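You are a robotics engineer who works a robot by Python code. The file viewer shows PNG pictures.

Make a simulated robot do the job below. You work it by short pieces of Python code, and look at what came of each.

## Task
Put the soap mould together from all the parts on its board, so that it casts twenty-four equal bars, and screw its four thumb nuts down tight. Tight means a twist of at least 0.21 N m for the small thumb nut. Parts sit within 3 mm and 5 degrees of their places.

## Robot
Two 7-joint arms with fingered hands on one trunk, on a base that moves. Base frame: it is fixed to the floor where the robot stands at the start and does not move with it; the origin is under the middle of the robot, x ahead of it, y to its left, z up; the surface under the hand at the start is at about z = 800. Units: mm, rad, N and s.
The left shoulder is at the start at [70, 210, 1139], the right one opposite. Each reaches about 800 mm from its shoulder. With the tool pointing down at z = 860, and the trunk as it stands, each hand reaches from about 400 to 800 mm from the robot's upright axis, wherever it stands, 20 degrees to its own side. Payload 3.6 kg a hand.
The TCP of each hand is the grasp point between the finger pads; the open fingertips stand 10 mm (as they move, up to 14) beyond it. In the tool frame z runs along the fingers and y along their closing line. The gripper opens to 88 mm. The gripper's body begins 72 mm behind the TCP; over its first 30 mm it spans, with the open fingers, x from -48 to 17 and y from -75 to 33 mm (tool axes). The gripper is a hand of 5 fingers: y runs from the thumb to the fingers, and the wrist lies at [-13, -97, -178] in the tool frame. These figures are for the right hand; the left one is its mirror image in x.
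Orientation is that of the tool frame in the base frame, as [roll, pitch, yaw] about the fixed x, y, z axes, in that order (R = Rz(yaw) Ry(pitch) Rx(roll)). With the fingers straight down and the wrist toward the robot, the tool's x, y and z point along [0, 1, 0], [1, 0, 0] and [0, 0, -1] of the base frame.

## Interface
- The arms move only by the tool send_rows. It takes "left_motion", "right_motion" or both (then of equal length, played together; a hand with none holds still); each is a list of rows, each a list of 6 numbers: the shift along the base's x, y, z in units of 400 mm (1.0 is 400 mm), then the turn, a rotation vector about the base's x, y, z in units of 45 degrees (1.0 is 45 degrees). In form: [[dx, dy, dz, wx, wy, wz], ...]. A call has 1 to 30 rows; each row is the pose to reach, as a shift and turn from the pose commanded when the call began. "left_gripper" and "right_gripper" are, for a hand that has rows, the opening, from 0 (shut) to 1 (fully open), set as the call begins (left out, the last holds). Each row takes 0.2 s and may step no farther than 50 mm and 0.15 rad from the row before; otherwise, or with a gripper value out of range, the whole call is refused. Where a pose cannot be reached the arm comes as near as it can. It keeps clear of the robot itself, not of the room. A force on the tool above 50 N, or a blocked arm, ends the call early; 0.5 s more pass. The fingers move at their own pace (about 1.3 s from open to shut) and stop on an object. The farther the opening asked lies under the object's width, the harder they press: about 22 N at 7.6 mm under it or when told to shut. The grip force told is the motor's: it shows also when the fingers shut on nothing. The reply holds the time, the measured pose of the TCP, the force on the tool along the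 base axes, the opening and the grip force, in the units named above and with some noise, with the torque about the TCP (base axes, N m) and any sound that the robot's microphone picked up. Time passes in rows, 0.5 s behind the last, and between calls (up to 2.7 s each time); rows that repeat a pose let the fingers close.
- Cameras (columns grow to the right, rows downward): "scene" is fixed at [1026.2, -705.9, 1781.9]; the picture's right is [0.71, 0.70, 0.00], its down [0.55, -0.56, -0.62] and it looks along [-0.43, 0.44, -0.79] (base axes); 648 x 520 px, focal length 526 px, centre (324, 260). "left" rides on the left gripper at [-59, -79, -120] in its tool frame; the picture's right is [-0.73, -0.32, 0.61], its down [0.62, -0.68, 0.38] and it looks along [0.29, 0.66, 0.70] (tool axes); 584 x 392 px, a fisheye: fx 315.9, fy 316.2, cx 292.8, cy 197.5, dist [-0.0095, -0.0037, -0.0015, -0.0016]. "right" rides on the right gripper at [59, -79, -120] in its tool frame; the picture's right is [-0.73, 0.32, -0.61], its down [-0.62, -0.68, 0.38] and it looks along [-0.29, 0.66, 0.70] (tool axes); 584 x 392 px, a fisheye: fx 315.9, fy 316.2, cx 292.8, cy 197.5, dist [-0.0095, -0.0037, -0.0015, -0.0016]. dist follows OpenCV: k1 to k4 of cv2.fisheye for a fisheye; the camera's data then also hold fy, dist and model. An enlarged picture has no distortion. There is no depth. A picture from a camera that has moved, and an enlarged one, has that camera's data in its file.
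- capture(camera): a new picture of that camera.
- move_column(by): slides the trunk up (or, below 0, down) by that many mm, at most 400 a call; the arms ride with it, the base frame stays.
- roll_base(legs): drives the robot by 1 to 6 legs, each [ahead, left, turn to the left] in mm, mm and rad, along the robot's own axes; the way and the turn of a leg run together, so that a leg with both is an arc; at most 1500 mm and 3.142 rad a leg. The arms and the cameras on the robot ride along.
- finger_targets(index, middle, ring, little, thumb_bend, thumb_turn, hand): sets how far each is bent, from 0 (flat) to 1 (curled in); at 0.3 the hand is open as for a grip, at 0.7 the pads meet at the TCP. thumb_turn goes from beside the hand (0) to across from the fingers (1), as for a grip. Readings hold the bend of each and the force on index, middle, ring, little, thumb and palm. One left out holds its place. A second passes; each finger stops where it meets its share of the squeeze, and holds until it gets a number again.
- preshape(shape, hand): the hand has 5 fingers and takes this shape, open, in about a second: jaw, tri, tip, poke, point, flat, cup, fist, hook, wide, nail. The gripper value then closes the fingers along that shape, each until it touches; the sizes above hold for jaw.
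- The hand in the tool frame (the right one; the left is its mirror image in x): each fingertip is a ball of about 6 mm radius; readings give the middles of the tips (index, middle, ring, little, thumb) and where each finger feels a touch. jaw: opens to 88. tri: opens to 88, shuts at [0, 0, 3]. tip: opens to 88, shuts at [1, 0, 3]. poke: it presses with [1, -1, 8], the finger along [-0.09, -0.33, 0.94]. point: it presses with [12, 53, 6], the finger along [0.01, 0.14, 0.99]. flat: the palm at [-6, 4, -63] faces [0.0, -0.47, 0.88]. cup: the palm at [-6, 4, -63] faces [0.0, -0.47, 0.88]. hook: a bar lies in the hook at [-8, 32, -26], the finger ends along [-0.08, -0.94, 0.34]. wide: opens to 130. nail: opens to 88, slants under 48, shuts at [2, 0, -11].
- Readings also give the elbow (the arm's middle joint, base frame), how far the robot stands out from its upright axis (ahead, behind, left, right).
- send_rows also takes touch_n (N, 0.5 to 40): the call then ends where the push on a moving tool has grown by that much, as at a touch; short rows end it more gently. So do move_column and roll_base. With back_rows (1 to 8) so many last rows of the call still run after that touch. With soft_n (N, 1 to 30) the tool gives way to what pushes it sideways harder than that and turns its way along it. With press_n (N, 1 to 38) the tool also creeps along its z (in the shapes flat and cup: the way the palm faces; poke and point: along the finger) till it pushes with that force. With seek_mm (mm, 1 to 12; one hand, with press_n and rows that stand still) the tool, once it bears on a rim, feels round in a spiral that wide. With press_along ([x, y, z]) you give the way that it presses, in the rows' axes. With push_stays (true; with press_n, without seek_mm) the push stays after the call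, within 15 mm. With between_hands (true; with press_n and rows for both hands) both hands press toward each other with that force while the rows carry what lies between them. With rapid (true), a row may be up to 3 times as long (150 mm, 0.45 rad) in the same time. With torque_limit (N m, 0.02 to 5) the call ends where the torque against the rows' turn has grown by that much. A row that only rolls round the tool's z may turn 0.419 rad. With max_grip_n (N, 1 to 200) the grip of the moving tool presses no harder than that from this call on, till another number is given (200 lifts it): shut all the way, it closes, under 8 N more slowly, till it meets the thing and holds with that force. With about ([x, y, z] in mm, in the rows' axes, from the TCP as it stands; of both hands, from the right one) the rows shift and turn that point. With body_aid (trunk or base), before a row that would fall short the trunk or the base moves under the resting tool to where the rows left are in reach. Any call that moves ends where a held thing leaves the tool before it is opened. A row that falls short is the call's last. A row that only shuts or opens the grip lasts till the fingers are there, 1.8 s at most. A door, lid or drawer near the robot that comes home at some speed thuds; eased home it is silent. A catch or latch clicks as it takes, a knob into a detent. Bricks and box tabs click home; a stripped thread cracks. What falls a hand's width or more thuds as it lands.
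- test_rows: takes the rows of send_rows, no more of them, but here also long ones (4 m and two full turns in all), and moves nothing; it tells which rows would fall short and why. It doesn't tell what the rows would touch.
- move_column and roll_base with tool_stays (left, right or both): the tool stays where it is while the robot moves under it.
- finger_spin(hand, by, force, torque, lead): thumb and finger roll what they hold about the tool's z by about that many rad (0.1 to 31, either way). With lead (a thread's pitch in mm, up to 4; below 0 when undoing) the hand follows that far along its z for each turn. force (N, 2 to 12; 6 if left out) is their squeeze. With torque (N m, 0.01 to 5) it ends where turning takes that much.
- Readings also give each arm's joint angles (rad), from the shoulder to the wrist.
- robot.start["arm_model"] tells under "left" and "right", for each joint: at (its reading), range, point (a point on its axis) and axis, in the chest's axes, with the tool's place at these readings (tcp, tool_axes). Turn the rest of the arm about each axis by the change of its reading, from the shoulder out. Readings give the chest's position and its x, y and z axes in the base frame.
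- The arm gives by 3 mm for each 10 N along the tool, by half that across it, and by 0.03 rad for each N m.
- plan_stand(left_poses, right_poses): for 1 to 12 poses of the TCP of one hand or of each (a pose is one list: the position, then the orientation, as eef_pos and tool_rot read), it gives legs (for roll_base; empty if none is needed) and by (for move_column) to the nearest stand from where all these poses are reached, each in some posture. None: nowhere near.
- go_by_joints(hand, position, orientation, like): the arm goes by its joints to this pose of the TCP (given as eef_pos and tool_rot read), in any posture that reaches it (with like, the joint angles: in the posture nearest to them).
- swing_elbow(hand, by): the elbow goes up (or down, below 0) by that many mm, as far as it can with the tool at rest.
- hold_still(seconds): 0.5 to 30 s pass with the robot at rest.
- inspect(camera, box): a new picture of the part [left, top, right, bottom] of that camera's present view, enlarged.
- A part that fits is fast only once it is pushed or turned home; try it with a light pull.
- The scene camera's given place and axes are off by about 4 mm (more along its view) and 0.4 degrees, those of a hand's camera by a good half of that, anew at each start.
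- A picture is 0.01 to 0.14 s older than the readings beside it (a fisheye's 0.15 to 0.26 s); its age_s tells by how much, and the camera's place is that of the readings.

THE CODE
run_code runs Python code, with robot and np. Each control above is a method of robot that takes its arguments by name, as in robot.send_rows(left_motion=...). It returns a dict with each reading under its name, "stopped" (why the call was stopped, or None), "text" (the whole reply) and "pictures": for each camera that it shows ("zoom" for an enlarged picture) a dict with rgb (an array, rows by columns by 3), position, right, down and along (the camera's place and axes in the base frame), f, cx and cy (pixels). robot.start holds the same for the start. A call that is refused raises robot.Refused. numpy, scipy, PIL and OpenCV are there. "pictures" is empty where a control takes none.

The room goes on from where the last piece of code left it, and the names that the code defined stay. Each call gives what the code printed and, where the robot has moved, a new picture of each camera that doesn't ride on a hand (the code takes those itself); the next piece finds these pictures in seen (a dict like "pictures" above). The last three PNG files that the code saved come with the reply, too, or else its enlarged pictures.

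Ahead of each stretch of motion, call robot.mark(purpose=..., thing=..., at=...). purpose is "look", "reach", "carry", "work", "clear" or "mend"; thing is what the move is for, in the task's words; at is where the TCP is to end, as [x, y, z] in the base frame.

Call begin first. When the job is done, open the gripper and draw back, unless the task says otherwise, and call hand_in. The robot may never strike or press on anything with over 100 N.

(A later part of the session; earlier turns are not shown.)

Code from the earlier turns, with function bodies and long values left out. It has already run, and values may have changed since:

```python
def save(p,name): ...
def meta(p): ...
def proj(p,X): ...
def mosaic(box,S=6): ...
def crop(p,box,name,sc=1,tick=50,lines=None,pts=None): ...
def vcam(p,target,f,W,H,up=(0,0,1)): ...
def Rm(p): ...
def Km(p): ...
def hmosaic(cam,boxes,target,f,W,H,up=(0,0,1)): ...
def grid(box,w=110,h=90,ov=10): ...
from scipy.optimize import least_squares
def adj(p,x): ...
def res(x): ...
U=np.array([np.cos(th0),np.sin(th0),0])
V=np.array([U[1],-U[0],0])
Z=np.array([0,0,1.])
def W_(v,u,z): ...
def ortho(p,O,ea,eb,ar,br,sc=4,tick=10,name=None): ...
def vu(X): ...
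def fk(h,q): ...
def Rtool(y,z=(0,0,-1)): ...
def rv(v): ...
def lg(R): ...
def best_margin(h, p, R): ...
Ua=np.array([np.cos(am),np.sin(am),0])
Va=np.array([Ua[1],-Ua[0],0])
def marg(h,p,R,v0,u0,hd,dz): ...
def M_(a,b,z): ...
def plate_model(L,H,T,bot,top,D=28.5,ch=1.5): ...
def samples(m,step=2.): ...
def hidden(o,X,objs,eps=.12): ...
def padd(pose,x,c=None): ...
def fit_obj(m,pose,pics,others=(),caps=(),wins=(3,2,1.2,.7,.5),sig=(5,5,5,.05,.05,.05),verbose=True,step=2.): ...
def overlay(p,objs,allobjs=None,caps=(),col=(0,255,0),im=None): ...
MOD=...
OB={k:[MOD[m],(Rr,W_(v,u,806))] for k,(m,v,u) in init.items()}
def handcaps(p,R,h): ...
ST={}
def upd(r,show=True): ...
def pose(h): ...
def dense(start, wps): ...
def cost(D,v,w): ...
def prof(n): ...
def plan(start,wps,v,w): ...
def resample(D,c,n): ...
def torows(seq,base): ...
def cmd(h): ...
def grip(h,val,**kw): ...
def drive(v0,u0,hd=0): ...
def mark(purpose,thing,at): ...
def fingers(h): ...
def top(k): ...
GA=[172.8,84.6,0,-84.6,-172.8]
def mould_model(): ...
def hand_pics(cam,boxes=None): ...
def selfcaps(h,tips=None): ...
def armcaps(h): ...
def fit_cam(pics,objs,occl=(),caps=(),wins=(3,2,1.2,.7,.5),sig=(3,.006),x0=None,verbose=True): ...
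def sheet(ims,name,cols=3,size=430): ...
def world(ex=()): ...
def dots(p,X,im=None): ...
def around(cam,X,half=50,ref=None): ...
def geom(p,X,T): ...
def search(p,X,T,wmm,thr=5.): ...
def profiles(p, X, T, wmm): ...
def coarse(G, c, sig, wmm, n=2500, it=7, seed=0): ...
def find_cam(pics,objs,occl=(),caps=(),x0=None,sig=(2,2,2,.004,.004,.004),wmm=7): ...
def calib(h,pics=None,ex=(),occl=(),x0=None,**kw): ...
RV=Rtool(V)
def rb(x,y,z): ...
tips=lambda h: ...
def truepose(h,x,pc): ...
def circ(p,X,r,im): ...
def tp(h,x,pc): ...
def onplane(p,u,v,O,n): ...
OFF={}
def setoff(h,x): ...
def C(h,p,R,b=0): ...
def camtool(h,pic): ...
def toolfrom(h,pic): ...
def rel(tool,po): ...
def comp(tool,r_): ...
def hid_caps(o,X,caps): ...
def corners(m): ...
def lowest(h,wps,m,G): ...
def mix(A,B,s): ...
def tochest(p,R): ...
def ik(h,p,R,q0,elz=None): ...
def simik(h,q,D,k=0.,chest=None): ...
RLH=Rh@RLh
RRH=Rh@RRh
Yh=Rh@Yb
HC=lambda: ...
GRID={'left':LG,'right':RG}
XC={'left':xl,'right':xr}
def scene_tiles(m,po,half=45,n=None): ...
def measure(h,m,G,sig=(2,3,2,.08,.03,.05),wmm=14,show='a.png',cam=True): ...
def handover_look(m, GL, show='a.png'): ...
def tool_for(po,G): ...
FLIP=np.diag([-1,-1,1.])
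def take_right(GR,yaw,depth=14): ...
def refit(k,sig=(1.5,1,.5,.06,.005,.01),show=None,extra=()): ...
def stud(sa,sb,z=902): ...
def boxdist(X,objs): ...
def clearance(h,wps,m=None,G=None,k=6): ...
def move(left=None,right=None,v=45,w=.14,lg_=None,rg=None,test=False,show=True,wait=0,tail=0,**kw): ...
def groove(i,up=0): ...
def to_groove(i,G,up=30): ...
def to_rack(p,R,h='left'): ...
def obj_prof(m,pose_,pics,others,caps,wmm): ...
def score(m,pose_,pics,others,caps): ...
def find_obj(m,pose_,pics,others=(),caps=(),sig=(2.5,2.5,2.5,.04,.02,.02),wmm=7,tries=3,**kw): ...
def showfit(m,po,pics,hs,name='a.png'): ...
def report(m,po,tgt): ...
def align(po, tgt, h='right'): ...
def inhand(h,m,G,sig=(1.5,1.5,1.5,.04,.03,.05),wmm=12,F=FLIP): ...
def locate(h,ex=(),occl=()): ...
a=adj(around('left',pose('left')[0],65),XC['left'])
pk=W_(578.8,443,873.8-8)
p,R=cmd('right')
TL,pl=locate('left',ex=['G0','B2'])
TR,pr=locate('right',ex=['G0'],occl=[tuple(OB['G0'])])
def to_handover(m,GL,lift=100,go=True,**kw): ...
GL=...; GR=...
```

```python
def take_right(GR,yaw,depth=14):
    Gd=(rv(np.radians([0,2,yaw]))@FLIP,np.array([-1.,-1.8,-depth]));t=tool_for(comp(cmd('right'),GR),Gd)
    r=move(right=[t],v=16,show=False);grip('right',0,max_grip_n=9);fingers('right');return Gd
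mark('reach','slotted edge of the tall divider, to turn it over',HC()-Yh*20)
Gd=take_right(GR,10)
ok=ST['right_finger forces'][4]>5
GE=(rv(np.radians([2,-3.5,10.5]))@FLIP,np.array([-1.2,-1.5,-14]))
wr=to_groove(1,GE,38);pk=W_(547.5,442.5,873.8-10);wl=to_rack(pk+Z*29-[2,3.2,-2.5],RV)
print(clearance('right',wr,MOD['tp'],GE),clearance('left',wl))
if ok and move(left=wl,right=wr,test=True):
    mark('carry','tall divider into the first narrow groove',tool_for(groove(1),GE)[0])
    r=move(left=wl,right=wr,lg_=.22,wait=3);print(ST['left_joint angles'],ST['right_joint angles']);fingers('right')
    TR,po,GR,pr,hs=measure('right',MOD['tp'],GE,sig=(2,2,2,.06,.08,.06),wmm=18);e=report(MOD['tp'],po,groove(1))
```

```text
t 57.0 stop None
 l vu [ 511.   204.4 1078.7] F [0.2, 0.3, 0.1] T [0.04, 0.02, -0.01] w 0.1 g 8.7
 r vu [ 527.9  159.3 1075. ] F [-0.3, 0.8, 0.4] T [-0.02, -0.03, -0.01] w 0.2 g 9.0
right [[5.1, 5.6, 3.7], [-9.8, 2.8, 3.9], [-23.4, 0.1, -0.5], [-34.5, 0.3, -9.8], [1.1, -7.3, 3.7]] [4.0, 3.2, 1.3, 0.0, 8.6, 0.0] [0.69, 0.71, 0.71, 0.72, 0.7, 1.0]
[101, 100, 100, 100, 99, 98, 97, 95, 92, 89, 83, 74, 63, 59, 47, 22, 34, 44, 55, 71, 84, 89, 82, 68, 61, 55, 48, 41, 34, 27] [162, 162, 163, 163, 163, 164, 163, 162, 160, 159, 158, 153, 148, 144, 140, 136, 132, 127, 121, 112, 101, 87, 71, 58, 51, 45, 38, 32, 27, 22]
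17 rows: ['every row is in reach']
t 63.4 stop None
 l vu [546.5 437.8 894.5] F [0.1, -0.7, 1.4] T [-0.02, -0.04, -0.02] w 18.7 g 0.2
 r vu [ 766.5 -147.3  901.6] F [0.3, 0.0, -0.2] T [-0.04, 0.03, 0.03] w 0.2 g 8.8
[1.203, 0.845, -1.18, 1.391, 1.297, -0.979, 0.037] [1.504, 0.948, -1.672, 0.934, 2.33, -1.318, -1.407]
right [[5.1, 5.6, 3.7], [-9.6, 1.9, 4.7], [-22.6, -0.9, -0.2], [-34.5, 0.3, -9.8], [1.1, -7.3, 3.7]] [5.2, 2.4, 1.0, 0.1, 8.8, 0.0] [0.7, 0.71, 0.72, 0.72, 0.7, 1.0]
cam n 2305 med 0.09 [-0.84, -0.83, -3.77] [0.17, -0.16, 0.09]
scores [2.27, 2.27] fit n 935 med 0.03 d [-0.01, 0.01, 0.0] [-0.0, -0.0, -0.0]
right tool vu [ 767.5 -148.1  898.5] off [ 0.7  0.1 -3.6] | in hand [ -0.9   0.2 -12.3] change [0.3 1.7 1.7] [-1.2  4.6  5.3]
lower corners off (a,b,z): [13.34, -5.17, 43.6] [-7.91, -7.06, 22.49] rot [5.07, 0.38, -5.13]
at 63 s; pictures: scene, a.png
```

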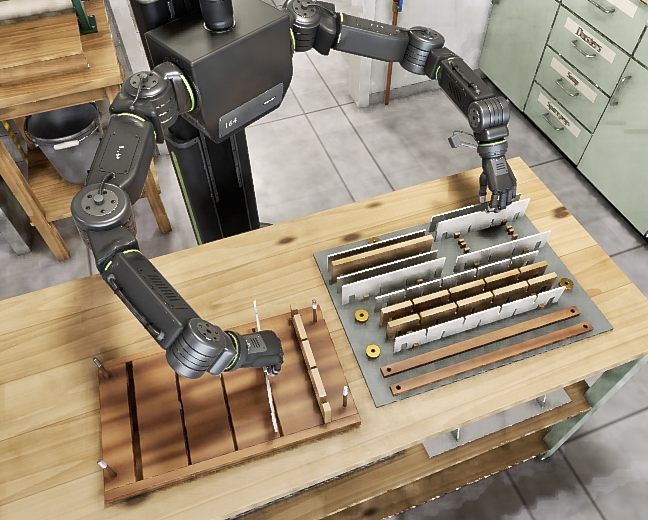

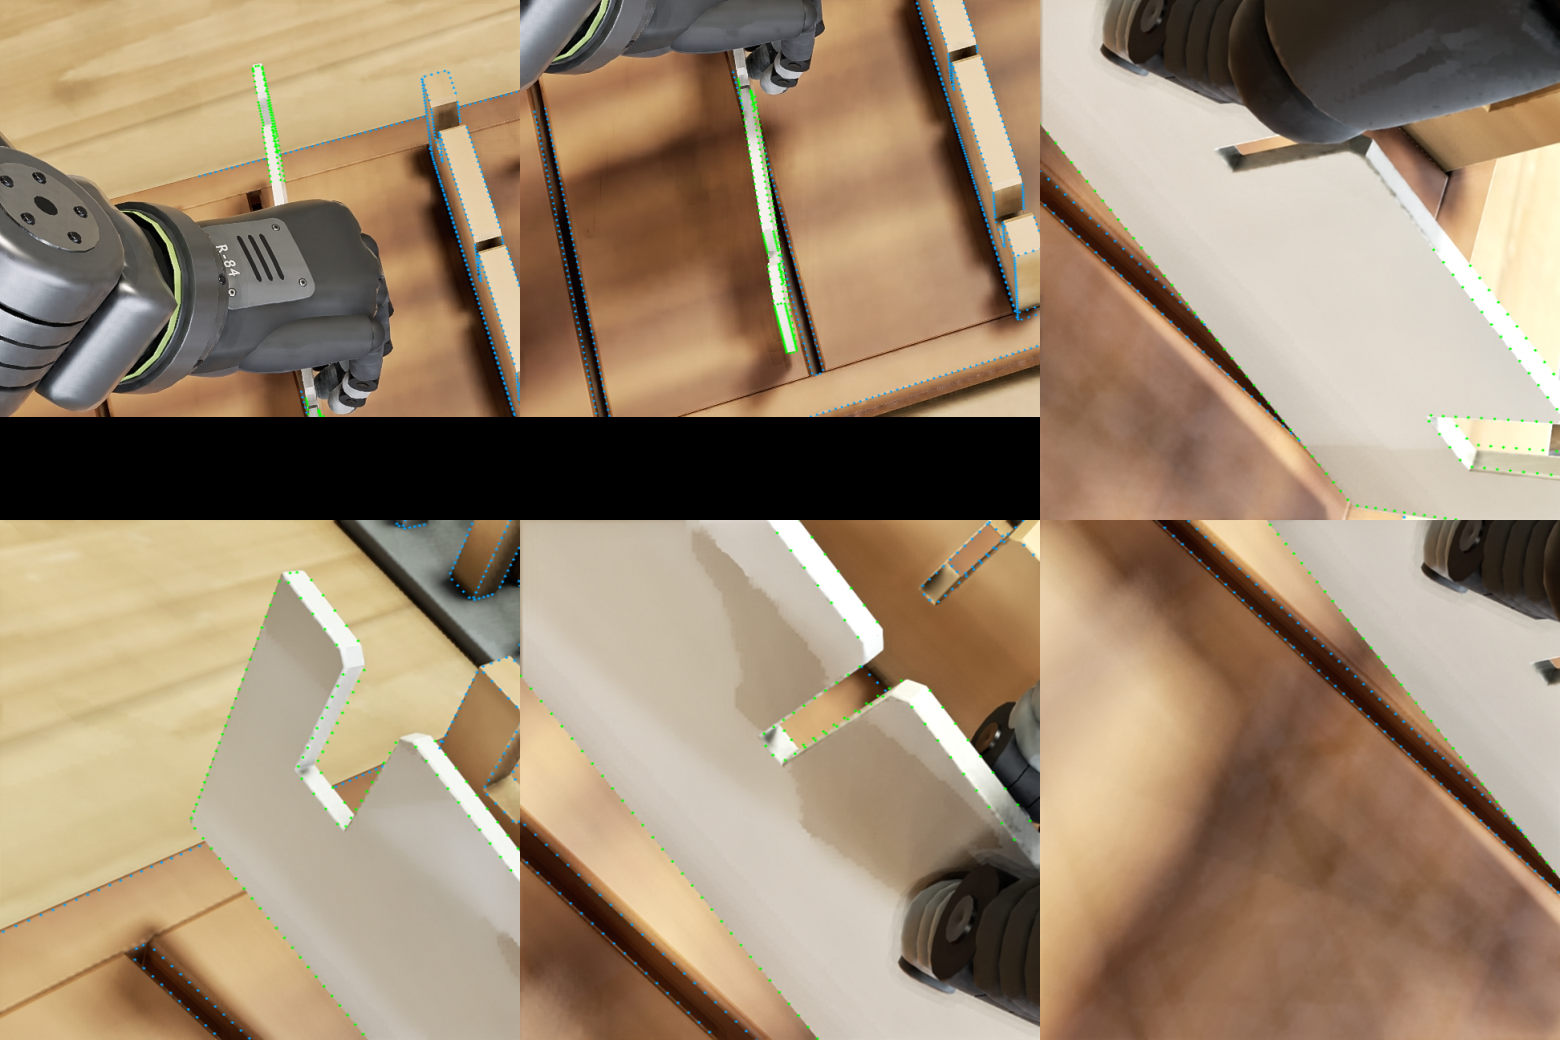

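```python
def gtilt(i,up,tilt,db,da=0):
    R,t=groove(i);c=M_(GA[i]+.1,-119.25,810);dR=rv(-np.radians(tilt)*Ua)
    return dR@R,dR@(t-c)+c+Z*up+Va*db+Ua*da
t=align(po,gtilt(1,15.5,1.3,2.2))
if move(right=[t],test=True):
    r=move(right=[t],v=8,w=.05);print(ST['right_joint angles'])
    TR,po,GR,pr,hs=measure('right',MOD['tp'],GR,sig=(1,1,1,.02,.02,.03),wmm=10);e=report(MOD['tp'],po,groove(1))
```

```text
3 rows: ['every row is in reach']
t 65.0 stop None
 l vu [546.3 437.9 894.5] F [0.8, -0.5, 0.6] T [-0.04, 0.0, 0.0] w 18.7 g 0.1
 r vu [ 770.1 -150.1  886. ] F [-0.4, -0.1, -1.7] T [0.03, -0.02, -0.01] w 0.2 g 8.9
[1.478, 0.97, -1.662, 0.993, 2.281, -1.258, -1.517]
cam n 1647 med 0.10 [-1.98, 0.1, -2.16] [0.15, -0.4, -0.15]
scores [3.21, 3.21] fit n 1076 med 0.08 d [-0.0, 0.0, -0.0] [0.0, 0.0, 0.0]
right tool vu [ 769.6 -150.6  883.5] off [ 0.6 -0.1 -4. ] | in hand [ -1.   -0.1 -12.3] change [-0.1 -0.3  0.1] [-0.3 -0.9  0.5]
lower corners off (a,b,z): [1.92, 3.52, 13.19] [-1.39, 3.32, 22.44] rot [-2.23, 0.66, -0.78]
at 65 s; pictures: scene, a.png
```

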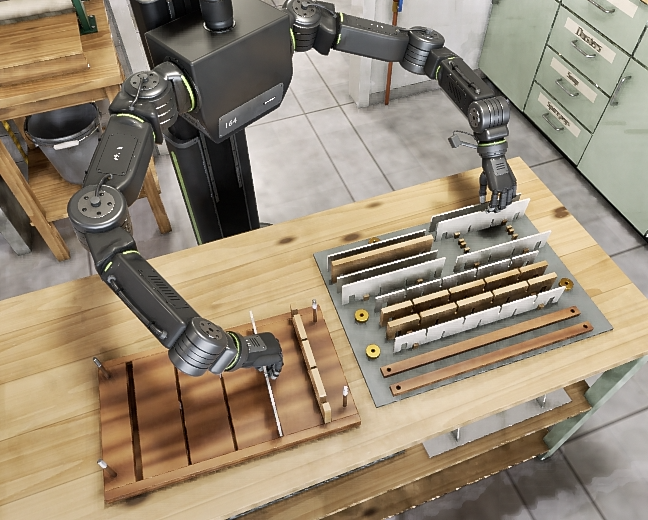

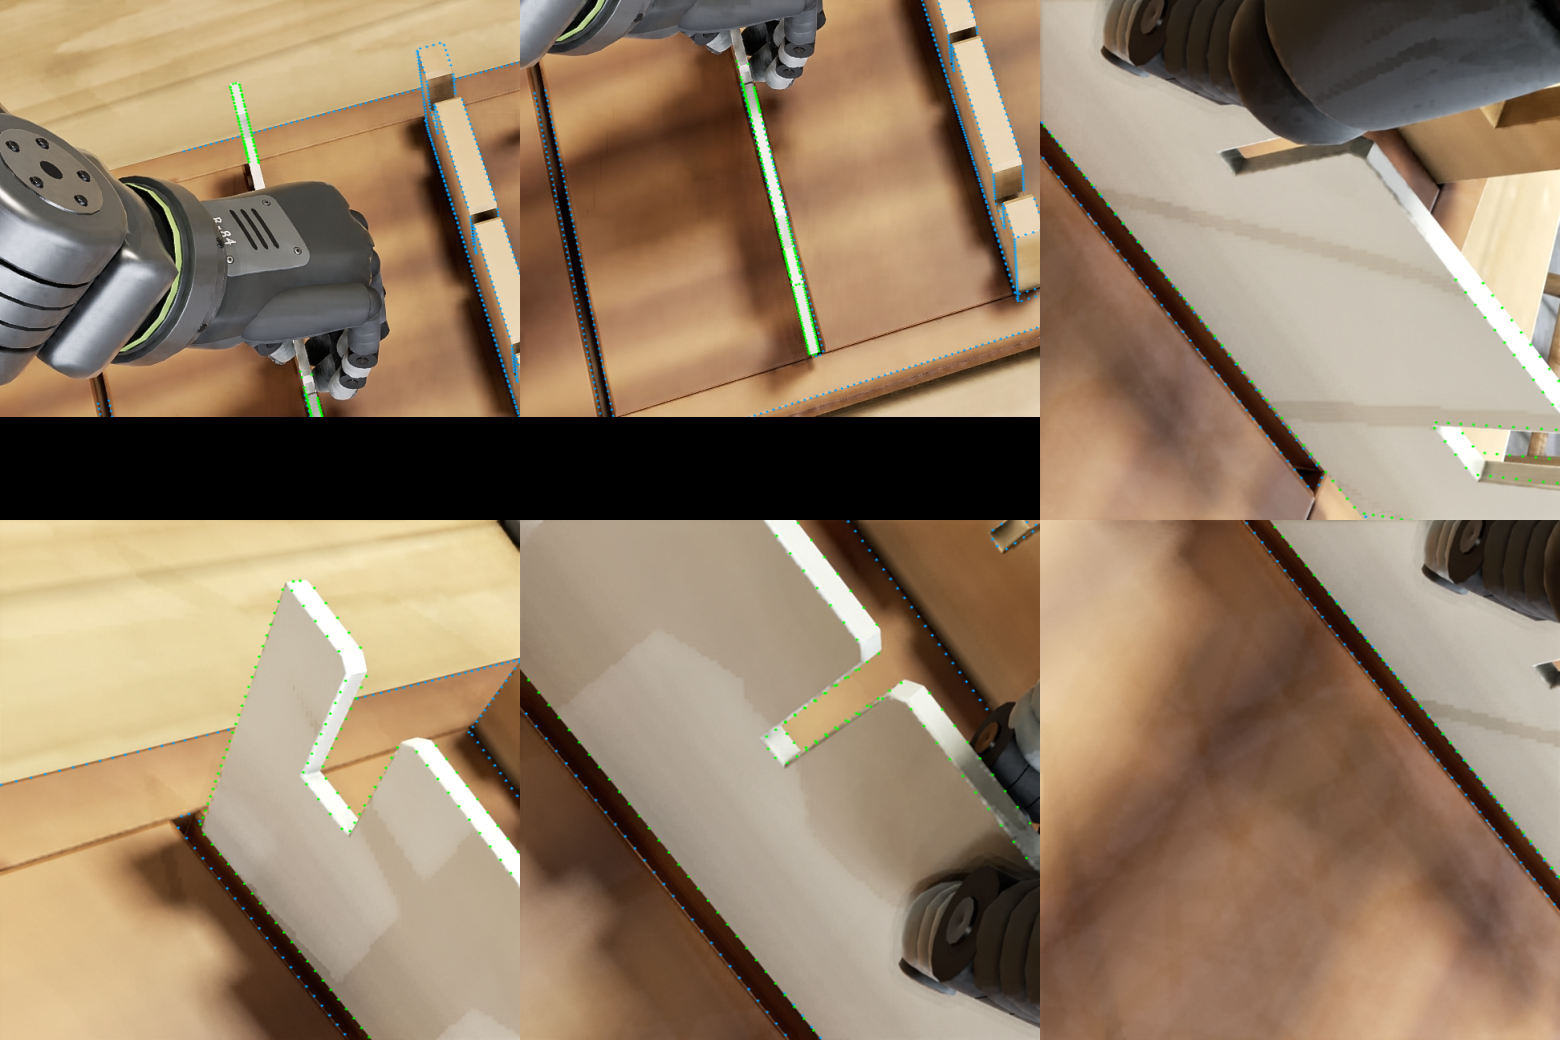

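```python
def insert_groove(i,po,z0=13.6):
    w=[align(po,gtilt(i,z0,1.7,2.5)),align(po,gtilt(i,z0-.6,1.7,2.5)),align(po,gtilt(i,6,1.7,2.3),)+(1,),align(po,gtilt(i,5.5,1.6,-2.2))+(1,),align(po,gtilt(i,-2.5,0,-2.2))]
    return move(right=w,v=2.2,w=.012,touch_n=10)
r=insert_groove(1,po)
TR,po,GR,pr,hs=measure('right',MOD['tp'],GR,sig=(1,1,1,.03,.04,.03),wmm=10);e=report(MOD['tp'],po,groove(1))
```

```text
t 68.4 stop stopped in row 14 (right hand): the force on the tool changed by as much as was asked; the commanded pose now lies on the row's line, as far along as the tool got
 l vu [546.  438.1 894.5] F [0.0, -0.5, -1.0] T [0.02, 0.01, 0.0] w 18.7 g 0.1
 r vu [ 766.2 -148.   873.5] F [0.1, -0.6, 4.1] T [-0.03, -0.03, 0.04] w 0.2 g 9.1
cam n 1225 med 0.11 [-0.95, -0.31, -2.48] [0.18, -0.3, 0.11]
scores [1.49, 2.07, 2.07] fit n 789 med 0.06 d [0.04, -0.04, 0.01] [-0.02, 0.0, 0.01]
right tool vu [ 766.2 -148.   869.9] off [-0.   0.  -3.6] | in hand [ -1.9  -1.4 -14.9] change [-0.9 -1.3 -2.6] [0.1 3.4 0.2]
lower corners off (a,b,z): [-0.04, -4.23, 12.56] [-0.28, -4.5, 1.25] rot [2.72, -1.0, -0.03]
at 68 s; pictures: scene, a.png
```

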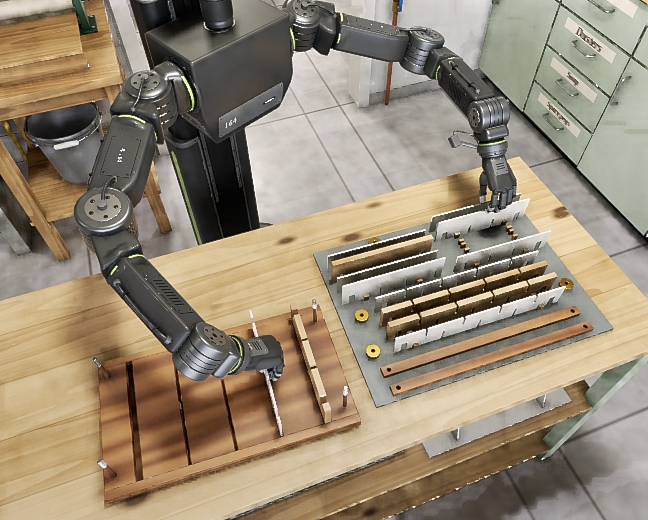

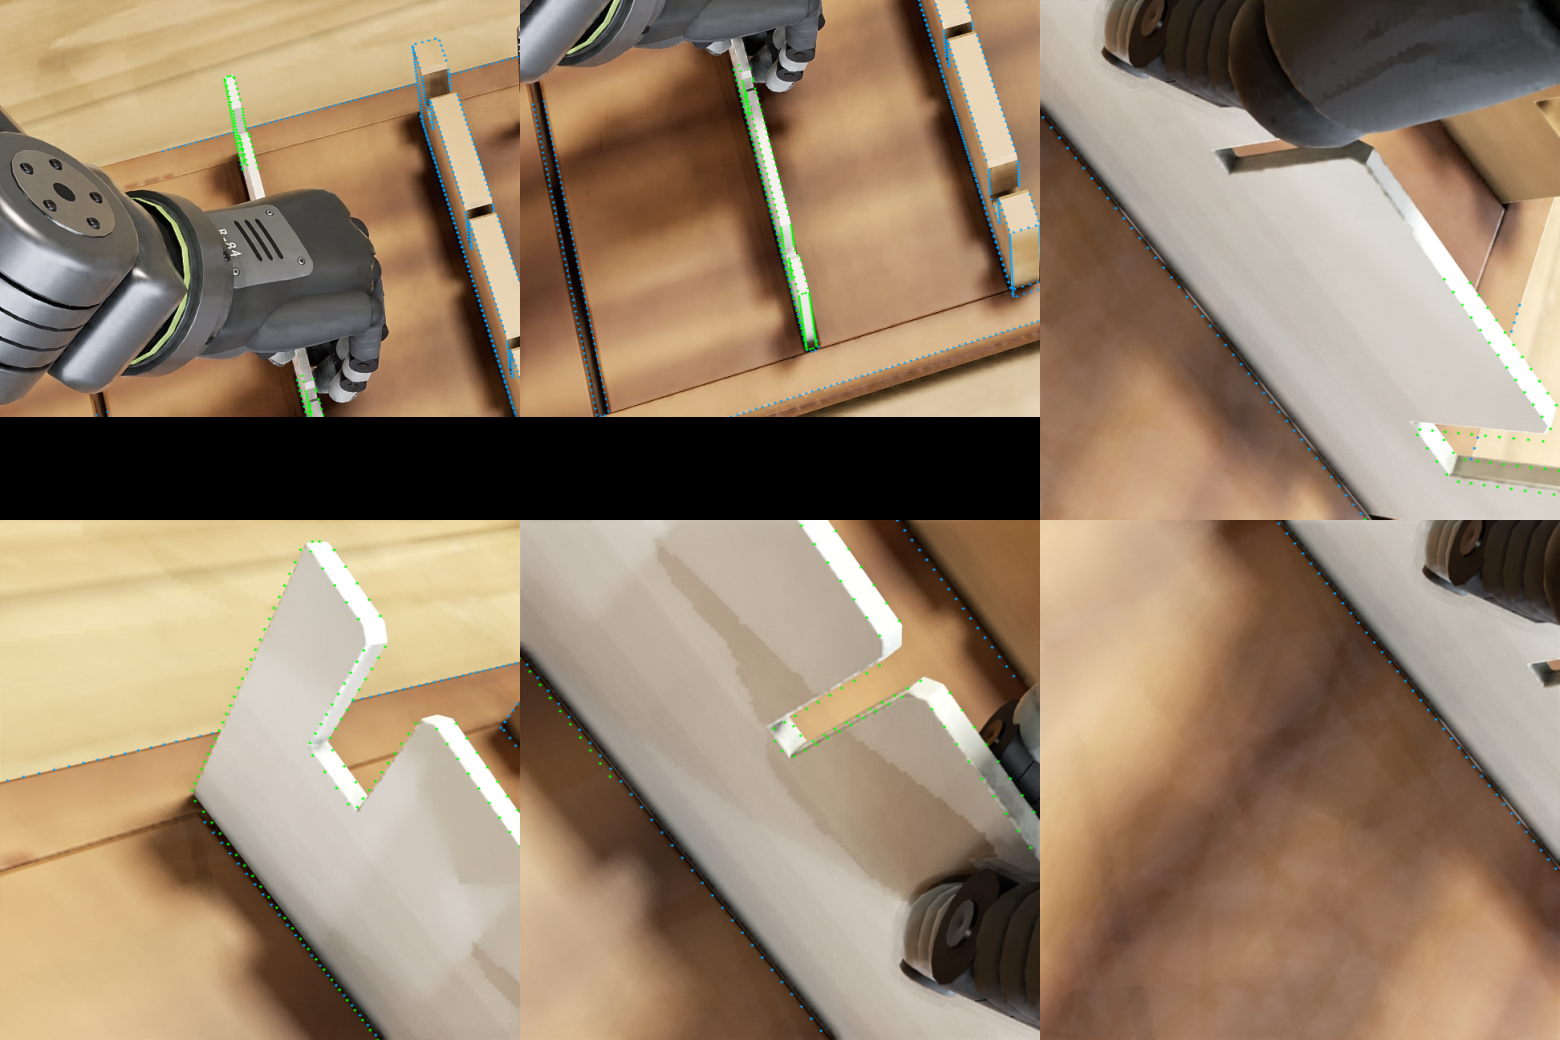

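```python
p,R=cmd('right')
r=move(right=[(p+Va*6.3+Z*1.2,R,1),(p+Va*6.0-Z*8,R)],v=2.5,w=.02,touch_n=10)
TR,po,GR,pr,hs=measure('right',MOD['tp'],(rv(np.radians([0,-2,0]))@GR[0],GR[1]),sig=(1,1,1,.03,.04,.03),wmm=10);e=report(MOD['tp'],po,groove(1))
```

```text
t 70.2 stop None
 l vu [544.4 439.8 894.5] F [0.5, 0.4, -0.2] T [-0.02, 0.04, 0.0] w 18.7 g 0.0
 r vu [ 769.  -148.4  866.9] F [-4.2, 2.8, 5.3] T [-0.04, -0.01, -0.01] w 0.2 g 9.0
cam n 1086 med 0.09 [-0.44, -0.42, -2.18] [-0.06, -0.27, 0.27]
scores [2.2, 2.2] fit n 701 med 0.05 d [-0.0, 0.0, 0.0] [0.0, 0.0, 0.0]
right tool vu [ 769.5 -148.   864.5] off [ 0.7  0.1 -2.4] | in hand [  0.   -0.4 -14.5] change [1.9 1.  0.4] [ 1.4 -0.9  0.1]
lower corners off (a,b,z): [-0.32, 0.5, 0.51] [-0.41, 0.5, 1.54] rot [-0.25, -1.63, -0.02]
at 70 s; pictures: scene, a.png
```

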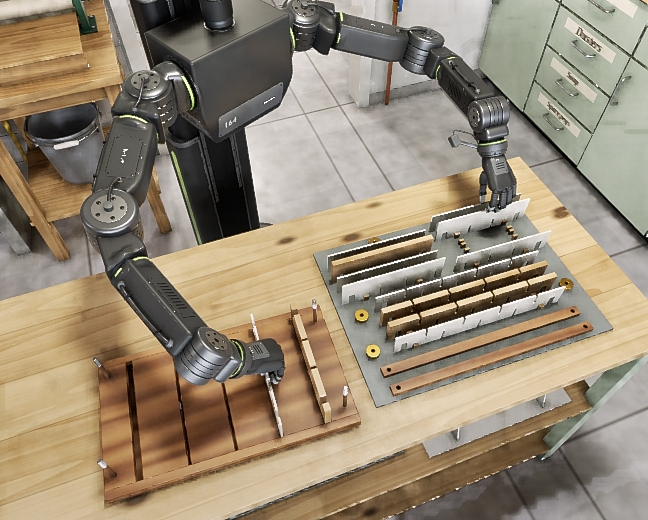

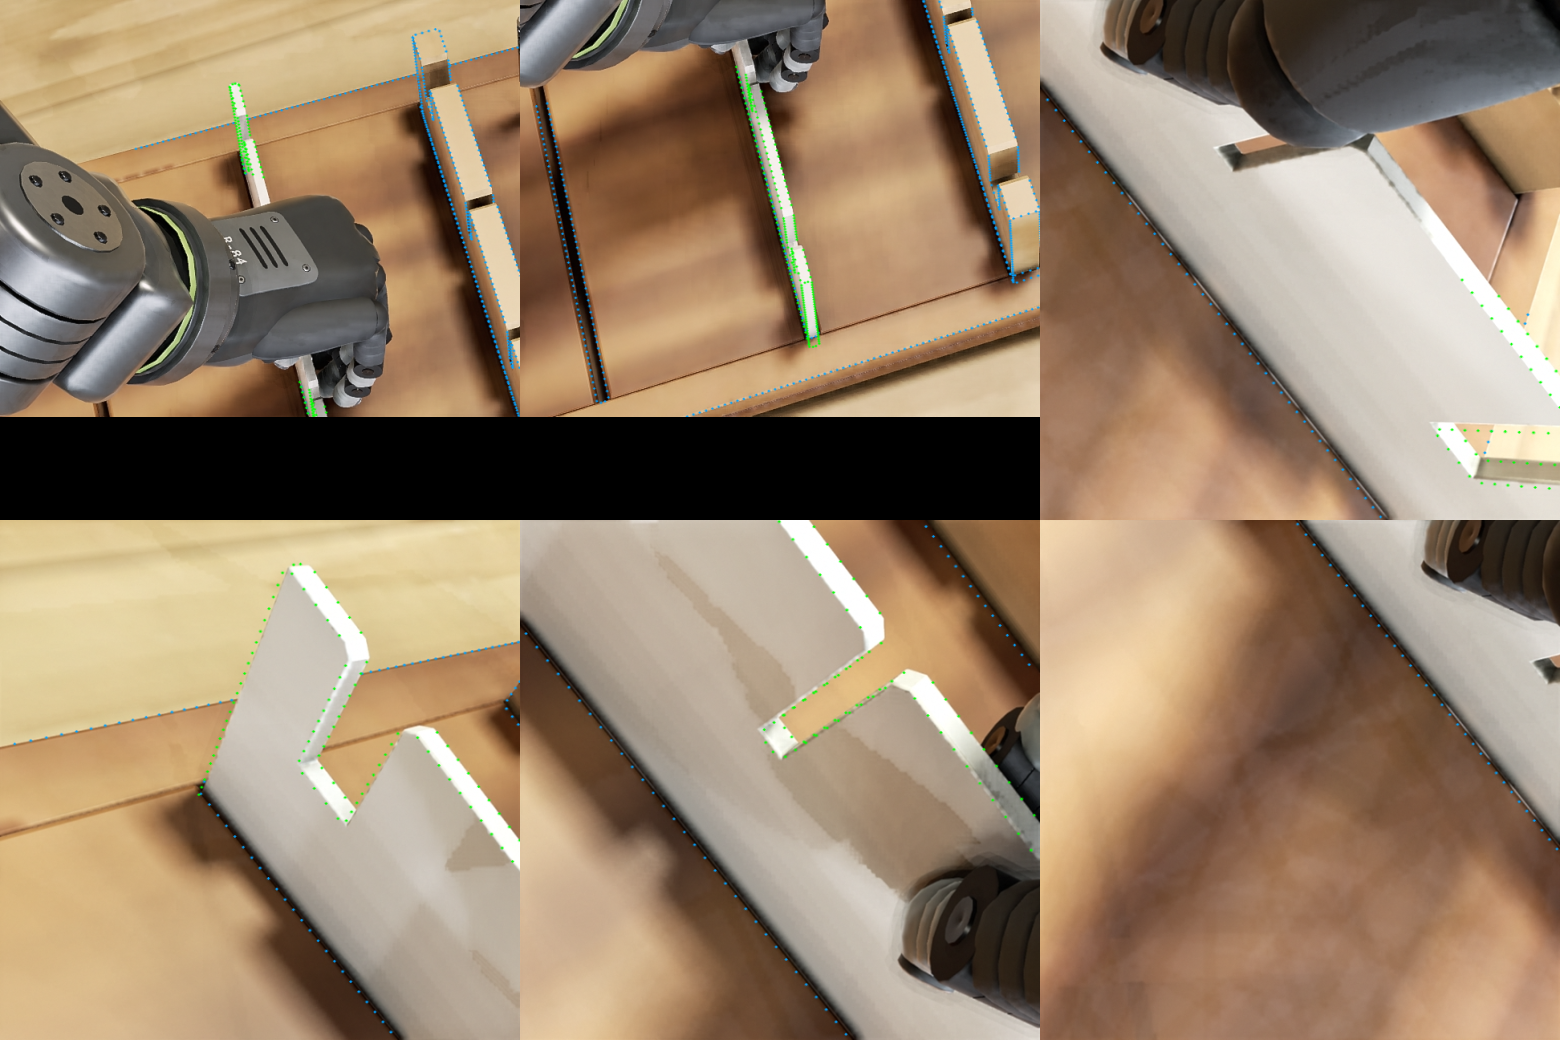

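```python
def pick_left(k,depth,dv=1.5,opening=None,seat=None,ropen=.38):
    TL,pl=locate('left',ex=[g for g in OB if g[0]=='G']);pk=top(k)-Z*depth+V*dv+U*.5;p,R=cmd('right')
    mark('reach','next tall plate in the rack',pk)
    r=move(left=[C('left',pk+Z*17,RV,6),C('left',pk,RV)],right=[(p+(seat if seat is not None else 0),R)],lg_=opening,v=9);fingers('left')
    r=upd(robot.send_rows(left_motion=[[0]*6],right_motion=[[0]*6],left_gripper=0,right_gripper=ropen,max_grip_n=9));fingers('left')
    TL,pl=locate('left',ex=[k]+[g for g in OB if g[0]=='G']);refit(k,extra=pl);GL=rel(TL,OB[k][1]);print(GL[1],np.degrees(lg(GL[0]@np.diag([1,-1,-1.]))));return GL
def check_groove(i,m,show='a.png'):
    k='G%d'%i;OB.setdefault(k,[m,groove(i)]);TR,pr=locate('right',ex=[k],occl=[tuple(OB[k])]);refit(k,sig=(1,1,1,.04,.02,.01),extra=pr);e=report(m,OB[k][1],groove(i))
    if show: showfit(m,OB[k][1],pr,scene_tiles(*OB[k]),show)
OB['G1']=[MOD['tp'],groove(1)]
GL=pick_left('B1',10,seat=-Va*1.5-Ua*.8)
check_groove(1,MOD['tp'])
```

```text
cam n 2573 med 0.08 [2.51, 2.25, -0.76] [-0.16, 0.08, 0.05]
left true vu [544.3 442.3 892.9] off [ 1.1  2.3 -1.6] [-0.1  0.2  0. ]
t 71.8 stop None
 l vu [549.6 439.  864.7] F [-1.4, 0.7, 0.0] T [0.02, 0.0, 0.03] w 18.7 g 0.1
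 r vu [ 768.1 -149.   866.8] F [0.3, 0.7, 6.2] T [-0.01, -0.02, -0.04] w 0.2 g 9.5
left [[-5.0, 15.5, 1.8], [8.8, 15.2, 2.9], [23.2, 15.7, -0.1], [35.7, 16.8, -10.4], [0.2, -16.2, 2.7]] [0.0, 0.1, 0.1, 0.1, 0.1, 0.0] [0.61, 0.62, 0.61, 0.61, 0.62, 1.0]
t 74.3 stop None
 l vu [548.2 438.9 867.2] F [0.4, 0.0, 0.8] T [0.05, 0.01, -0.04] w 0.1 g 9.1
 r vu [ 768.1 -149.5  867. ] F [-0.2, 0.6, 0.4] T [0.0, 0.0, -0.02] w 31.9 g 0.0
left [[-6.1, 2.6, 3.8], [8.7, 5.3, 3.0], [24.4, 3.9, 0.6], [35.4, 3.1, -9.9], [0.4, -8.0, 3.0]] [5.9, 1.1, 1.7, 1.4, 10.3, 0.0] [0.68, 0.71, 0.71, 0.71, 0.7, 1.0]
cam n 1499 med 0.08 [1.95, 2.0, -1.84] [-0.13, 0.05, 0.04]
left true vu [548.2 442.2 864.1] off [ 1.4  2.2 -1.4] [ 0.1  0.2 -0.2]
scores [2.13, 2.13] fit n 1420 med 0.06 d [0.0, -0.0, -0.0] [-0.0, -0.0, -0.0]
B1 foot [546.7 441.8 805.8] top [545.2 441.8 873.8] rot [-0.5 -1.   0.3]
[-0.5 -1.4 58.2] [-1.4 -0.1 -0.6]
cam n 1074 med 0.10 [0.23, -1.69, -2.18] [-0.07, -0.39, 0.29]
right true vu [ 768.8 -150.2  864.4] off [ 0.7 -1.5 -2.5] [ 0.1 -0.3  0.1]
scores [2.65, 2.65] fit n 721 med 0.05 d [-0.0, 0.01, -0.01] [-0.0, 0.0, 0.0]
G1 foot [ 769.5 -150.8  878.7] top [ 769.8 -150.6  810.7] rot [-0.  -0.3  0. ]
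lower corners off (a,b,z): [-0.4, 0.54, 0.18] [-0.35, 0.54, 1.16] rot [-0.23, 0.11, 0.01]
at 74 s; pictures: scene, a.png
```

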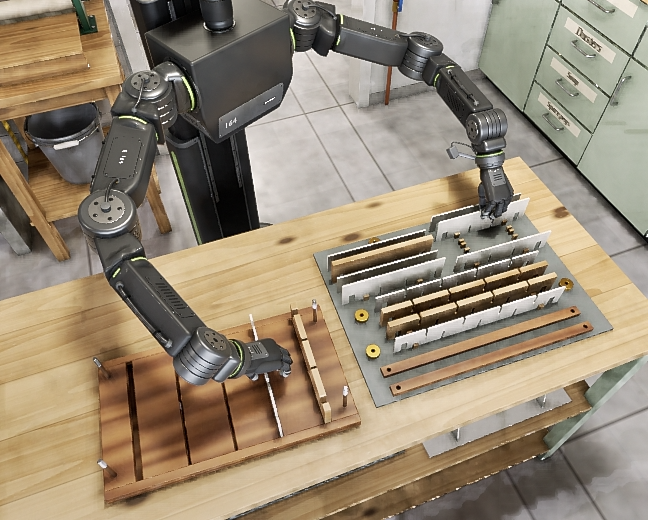

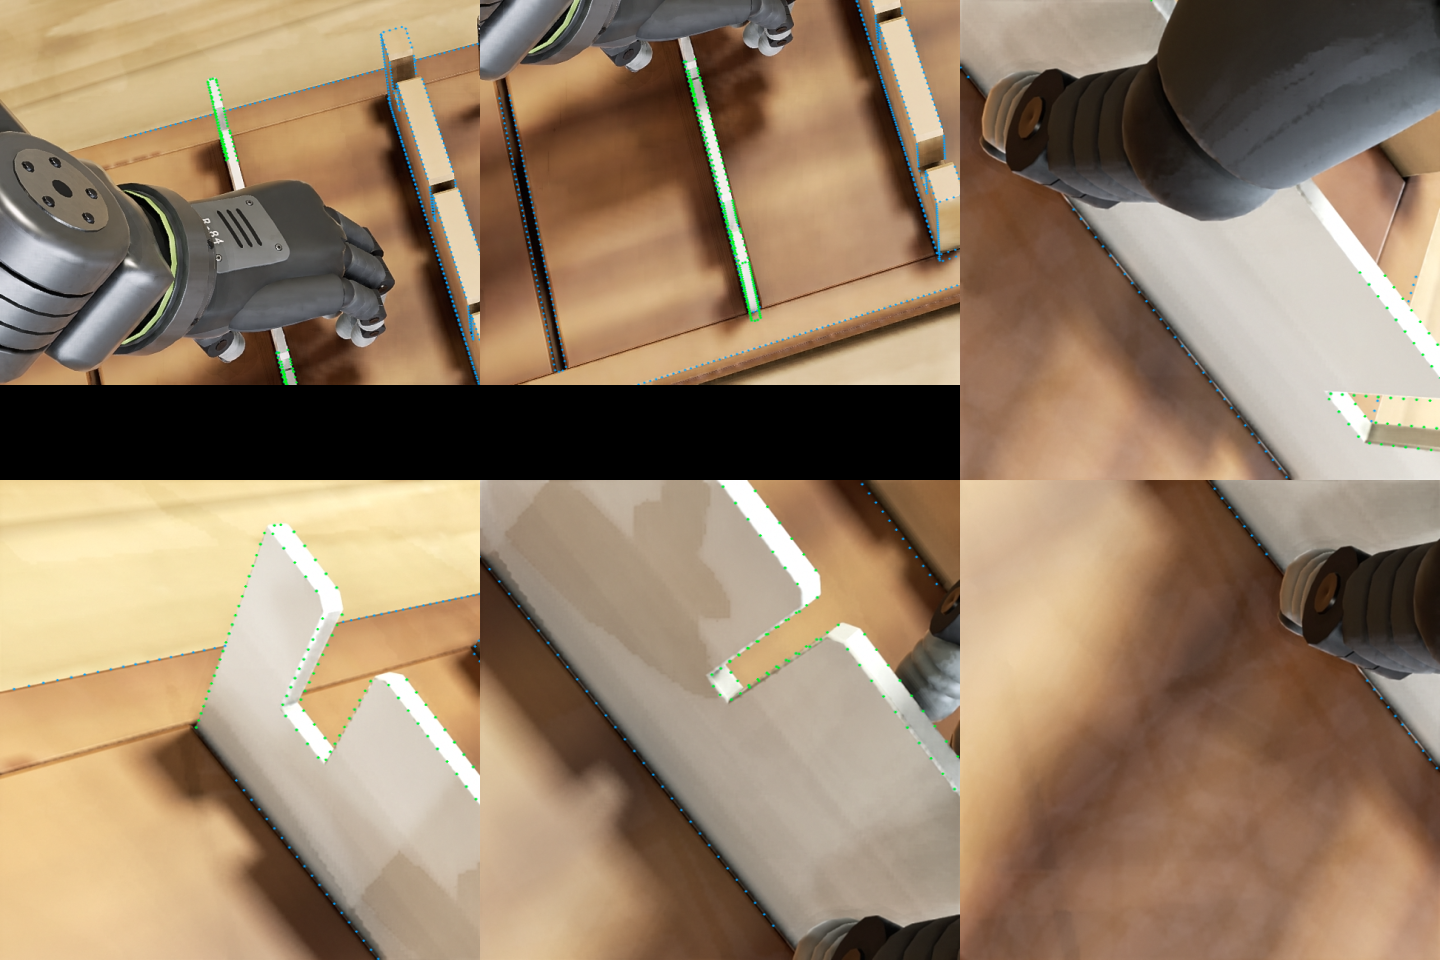

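```python
held=OB.pop('B1')
if to_handover(MOD['tp'],GL):
    mark('carry','tall divider toward the middle groove',HC()-U*210)
    r=drive(95,-285)
    GLE=(rv(np.radians([2,4,-10]))@np.diag([1,-1,-1.]),np.array([3,-4,58.5]))
    GL,GR,TR,p2=handover_look(MOD['tp'],GLE)
```

```text
[26, 26, 27, 28, 37, 46, 53, 57, 59, 61, 64, 68, 72, 71, 75, 78, 84, 91] [7, 7, 7, 9, 18, 37, 51, 61, 79, 75, 84, 114, 134, 148, 153, 155, 158, 159]
18 rows: ['every row is in reach']
t 78.6 stop None
 l vu [ 513.4  202.6 1079.6] F [-0.3, -0.7, 0.1] T [0.05, -0.01, -0.03] w 0.1 g 8.8
 r vu [ 545.4  125.  1075.7] F [0.4, -0.8, -0.1] T [0.03, -0.01, 0.01] w 31.9 g 0.0
[0.822, 0.981, -0.883, 2.059, 1.758, -0.232, 1.058] [1.426, 1.018, -1.658, 2.213, 2.648, 0.393, 0.326]
left [[-4.3, 3.4, 4.6], [8.6, 4.4, 2.0], [23.0, 2.4, 0.1], [35.0, 1.2, -11.4], [0.4, -8.0, 3.0]] [7.6, 0.8, 1.3, 0.2, 9.9, 0.0] [0.67, 0.71, 0.71, 0.72, 0.7, 1.0]
t 80.9 stop None
 l vu [ 517.8   -6.2 1079.3] F [-0.4, -0.1, -0.6] T [0.01, 0.0, -0.01] w 0.1 g 9.1
 r vu [ 550.3  -85.4 1074.9] F [-0.4, 0.0, -0.5] T [0.01, -0.01, 0.02] w 31.9 g 0.1
[-46.2, -298.2, 0.005] [  92.7 -287.2    0. ]
scores [2.33, 2.33] fit n 535 med 0.04 d [-0.02, 0.03, -0.04] [-0.02, -0.01, 0.0]
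in left [ 3.3 -1.9 57.7] [-0.3  2.9 -5.8]
scores [2.14, 2.14] fit n 561 med 0.06 d [0.01, 0.01, 0.01] [-0.01, 0.0, 0.0]
in right [-0.9 -2.1 27.3] [-0.1  3.   6.1] cams differ [ 0.5 -2.  -0.5] [ 0.2  0.2 -0.1]
at 81 s; pictures: scene, a.png
```

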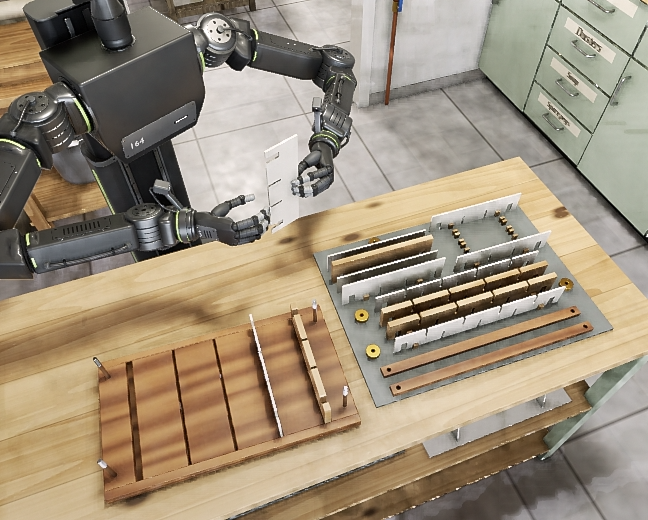

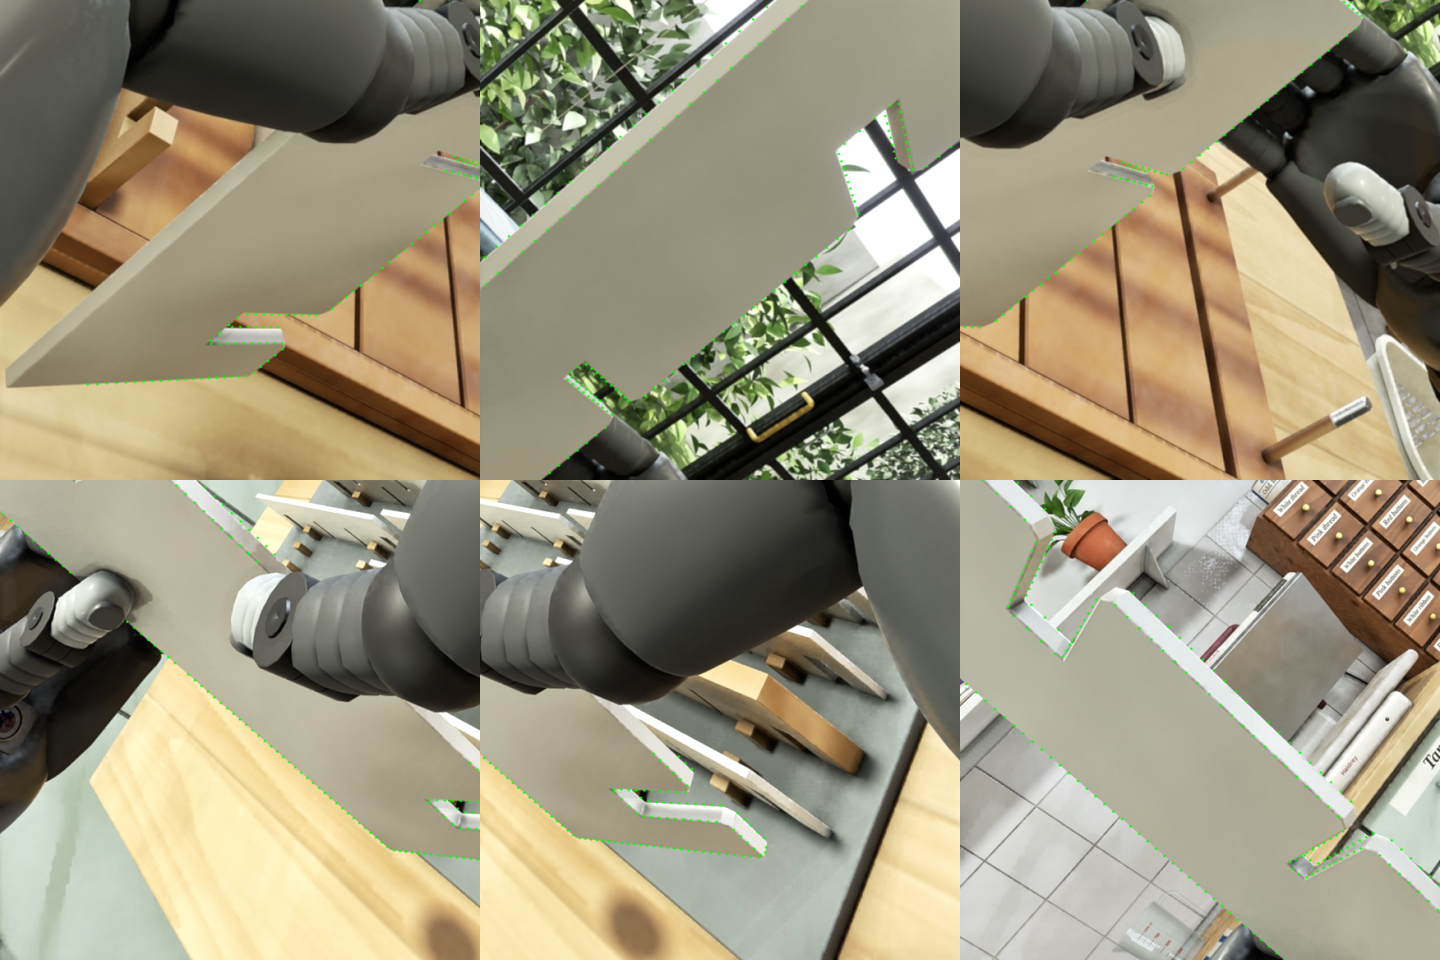

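```python
src7=r'''
def joint(m,po,pics,hs,objs,wins=(1.2,.7,.5)):
    # hand camera's pose and the part's pose, fitted together
    Pl,Tl=samples(m,2.);c=po[1]+po[0]@np.array([0,0,m['H']/2]);x=np.zeros(12);o=pics[0]['position']
    Xw=[];Tw=[]
    for mm,(R,t) in objs:
        a,b=samples(mm,3.);Xw.append(a@R.T+t);Tw.append(b@R.T)
    Xw=np.vstack(Xw);Tw=np.vstack(Tw);al=list(objs)+[(m,po)];v=~hidden(o,Xw,al)&~hid_caps(o,Xw,'auto');Xw=Xw[v];Tw=Tw[v]
    X=Pl@po[0].T+po[1];vh=np.where(~hidden(o,X,al)&~hid_caps(o,X,'auto'))[0];os_=hs[0]['position'];vs=np.where(~hidden(os_,X,al)&~hid_caps(os_,X,'auto'))[0]
    for w in wins:
        R,t=padd(po,x[6:],c);X=Pl@R.T+t;T=Tl@R.T;ob=[]
        for p in pics:
            q=adj(p,x[:6]);i,mm,n,wt=search(q,Xw,Tw,w)
            if len(i):ob.append((p,1,0,Xw[i],mm,n,wt))
            i,mm,n,wt=search(q,X[vh],T[vh],w)
            if len(i):ob.append((p,1,1,Pl[vh[i]],mm,n,wt*1.5))
        for p in hs:
            i,mm,n,wt=search(p,X[vs],T[vs],w)
            if len(i):ob.append((p,0,1,Pl[vs[i]],mm,n,wt*1.5))
        def f(x):
            R,t=padd(po,x[6:],c)
            return np.concatenate([((proj(adj(p,x[:6]) if k else p,Y@R.T+t if j else Y)-mm)*n).sum(1)*wt/.15 for p,k,j,Y,mm,n,wt in ob]+[x/np.array([1,1,1,.004,.004,.004,3,3,3,.03,.03,.03])])
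        x=least_squares(f,x,loss='cauchy',f_scale=max(1,2*w),x_scale=[1,1,1,.003,.003,.003,1,1,1,.01,.01,.01]).x
    return x[:6],padd(po,x[6:],c)
def measure(h,m,G,sig=(1,1,1,.03,.04,.03),wmm=10,show='a.png',tgt=None):
    pics=hand_pics(h,GRID[h]);T_=toolfrom(h,pics[0])
    x=find_cam(pics,world(),[(m,comp(T_,G))],caps='auto',x0=XC[h]*.7);pics=[adj(q,x) for q in pics];T_=toolfrom(h,pics[0])
    hs=scene_tiles(m,comp(T_,G))
    p1=find_obj(m,comp(T_,G),pics,world(),'auto',sig=sig,wmm=wmm,tries=4)
    x2,po=joint(m,p1,pics,hs,world(),wins=(2,1.2,.7,.5));pics=[adj(q,x2) for q in pics];T_=toolfrom(h,pics[0]);XC[h]=x+x2;G1=rel(T_,po)
    pc,Rc_=cmd(h);OFF[h]=(T_[0]-pc,T_[1]@Rc_.T)
    print('joint',x2[:3],po[1]-p1[1],'score %.2f'%score(m,po,hs,world(),'auto'),'| tool vu',vu(T_[0]),'off',OFF[h][0],'| in hand',G1[1],np.degrees(lg(G1[0]@(FLIP if G1[0][2,2]>0 else np.diag([1,-1,-1.])))))
    if tgt is not None: report(m,po,tgt)
    if show: showfit(m,po,pics,hs,show)
    return T_,po,G1,pics,hs
'''
exec(src7)
def pass_on(i,m,GR,yaw,GE,nxt,lopen):
    mark('reach','slotted edge of the tall plate, to turn it over',HC()-Yh*20)
    Gd=take_right(GR,yaw)
    if ST['right_finger forces'][4]<5: print('NO GRIP');return
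    wr=to_groove(i,GE,38);wl=to_rack(*nxt)
    print(clearance('right',wr,m,GE,8),clearance('left',wl,k=8))
    if move(left=wl,right=wr,test=True):
        mark('carry','tall plate into its groove',tool_for(groove(i),GE)[0])
        r=move(left=wl,right=wr,lg_=lopen,wait=3);print(ST['left_joint angles'],ST['right_joint angles']);fingers('right')
        return measure('right',m,GE,sig=(2,2,2,.06,.08,.06),wmm=18,tgt=groove(i))
GE=(rv(np.radians([1,0.5,12]))@FLIP,np.array([-1.,-.5,-13]))
TR,po,GR,pr,hs=pass_on(2,MOD['tp'],GR,6,GE,(top('A4')+V*1.5+Z*19-[1.5,2.2,-1.5],RV),.22)
```

```text
t 84.8 stop None
 l vu [ 517.7   -6.3 1079.5] F [-0.1, 0.8, -0.2] T [0.0, -0.02, 0.01] w 0.1 g 9.2
 r vu [ 534.4  -47.3 1076.1] F [0.0, -0.5, 0.6] T [-0.01, 0.03, 0.01] w 0.0 g 8.9
right [[5.7, 3.4, 3.9], [-9.4, 3.0, 3.4], [-22.5, 2.6, 0.7], [-35.8, 1.7, -9.9], [-0.9, -7.8, 3.1]] [7.5, 1.9, 1.2, 0.0, 10.8, 0.0] [0.67, 0.71, 0.71, 0.72, 0.7, 1.0]
[124, 125, 126, 128, 130, 133, 138, 120, 100, 82, 64, 47, 47, 55, 73, 87, 89, 70, 61, 52, 43, 34] [160, 161, 161, 162, 162, 163, 163, 162, 156, 147, 141, 136, 129, 121, 112, 99, 81, 59, 50, 42, 33, 26]
17 rows: ['every row is in reach']
t 90.5 stop None
 l vu [644.5 164.9 895.6] F [0.4, 1.5, 1.0] T [0.0, 0.0, 0.02] w 19.6 g 0.1
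 r vu [ 766.9 -235.1  904.5] F [1.4, -0.4, -1.0] T [-0.02, -0.01, -0.04] w 0.0 g 9.1
[1.274, 0.494, -1.189, 1.077, 1.192, -1.002, 0.061] [1.349, 0.733, -1.302, 0.979, 1.967, -1.269, -1.168]
right [[6.2, 3.7, 4.2], [-9.0, 3.0, 3.7], [-22.5, 2.6, 0.7], [-35.8, 1.7, -9.9], [-0.9, -7.8, 3.1]] [7.5, 1.3, 1.9, 0.1, 10.9, 0.1] [0.67, 0.71, 0.71, 0.72, 0.7, 1.0]
cam n 1819 med 0.12 [-1.9, -3.6, -1.86] [0.26, -0.13, 0.21]
scores [2.31, 2.31] fit n 654 med 0.03 d [-0.01, 0.02, -0.01] [-0.01, -0.01, -0.01]
joint [0.1 0.1 0.1] [-0.1  0.5 -0.3] score 2.25 | tool vu [ 766.6 -237.5  902.5] off [-1.3 -3.  -0.5] | in hand [  2.2  -2.  -12.2] [-2.7 -1.6  5.4]
lower corners off (a,b,z): [-14.75, -0.19, 33.31] [14.03, -2.03, 40.39] rot [-1.45, 4.23, 6.99]
at 90 s; pictures: scene, a.png
```

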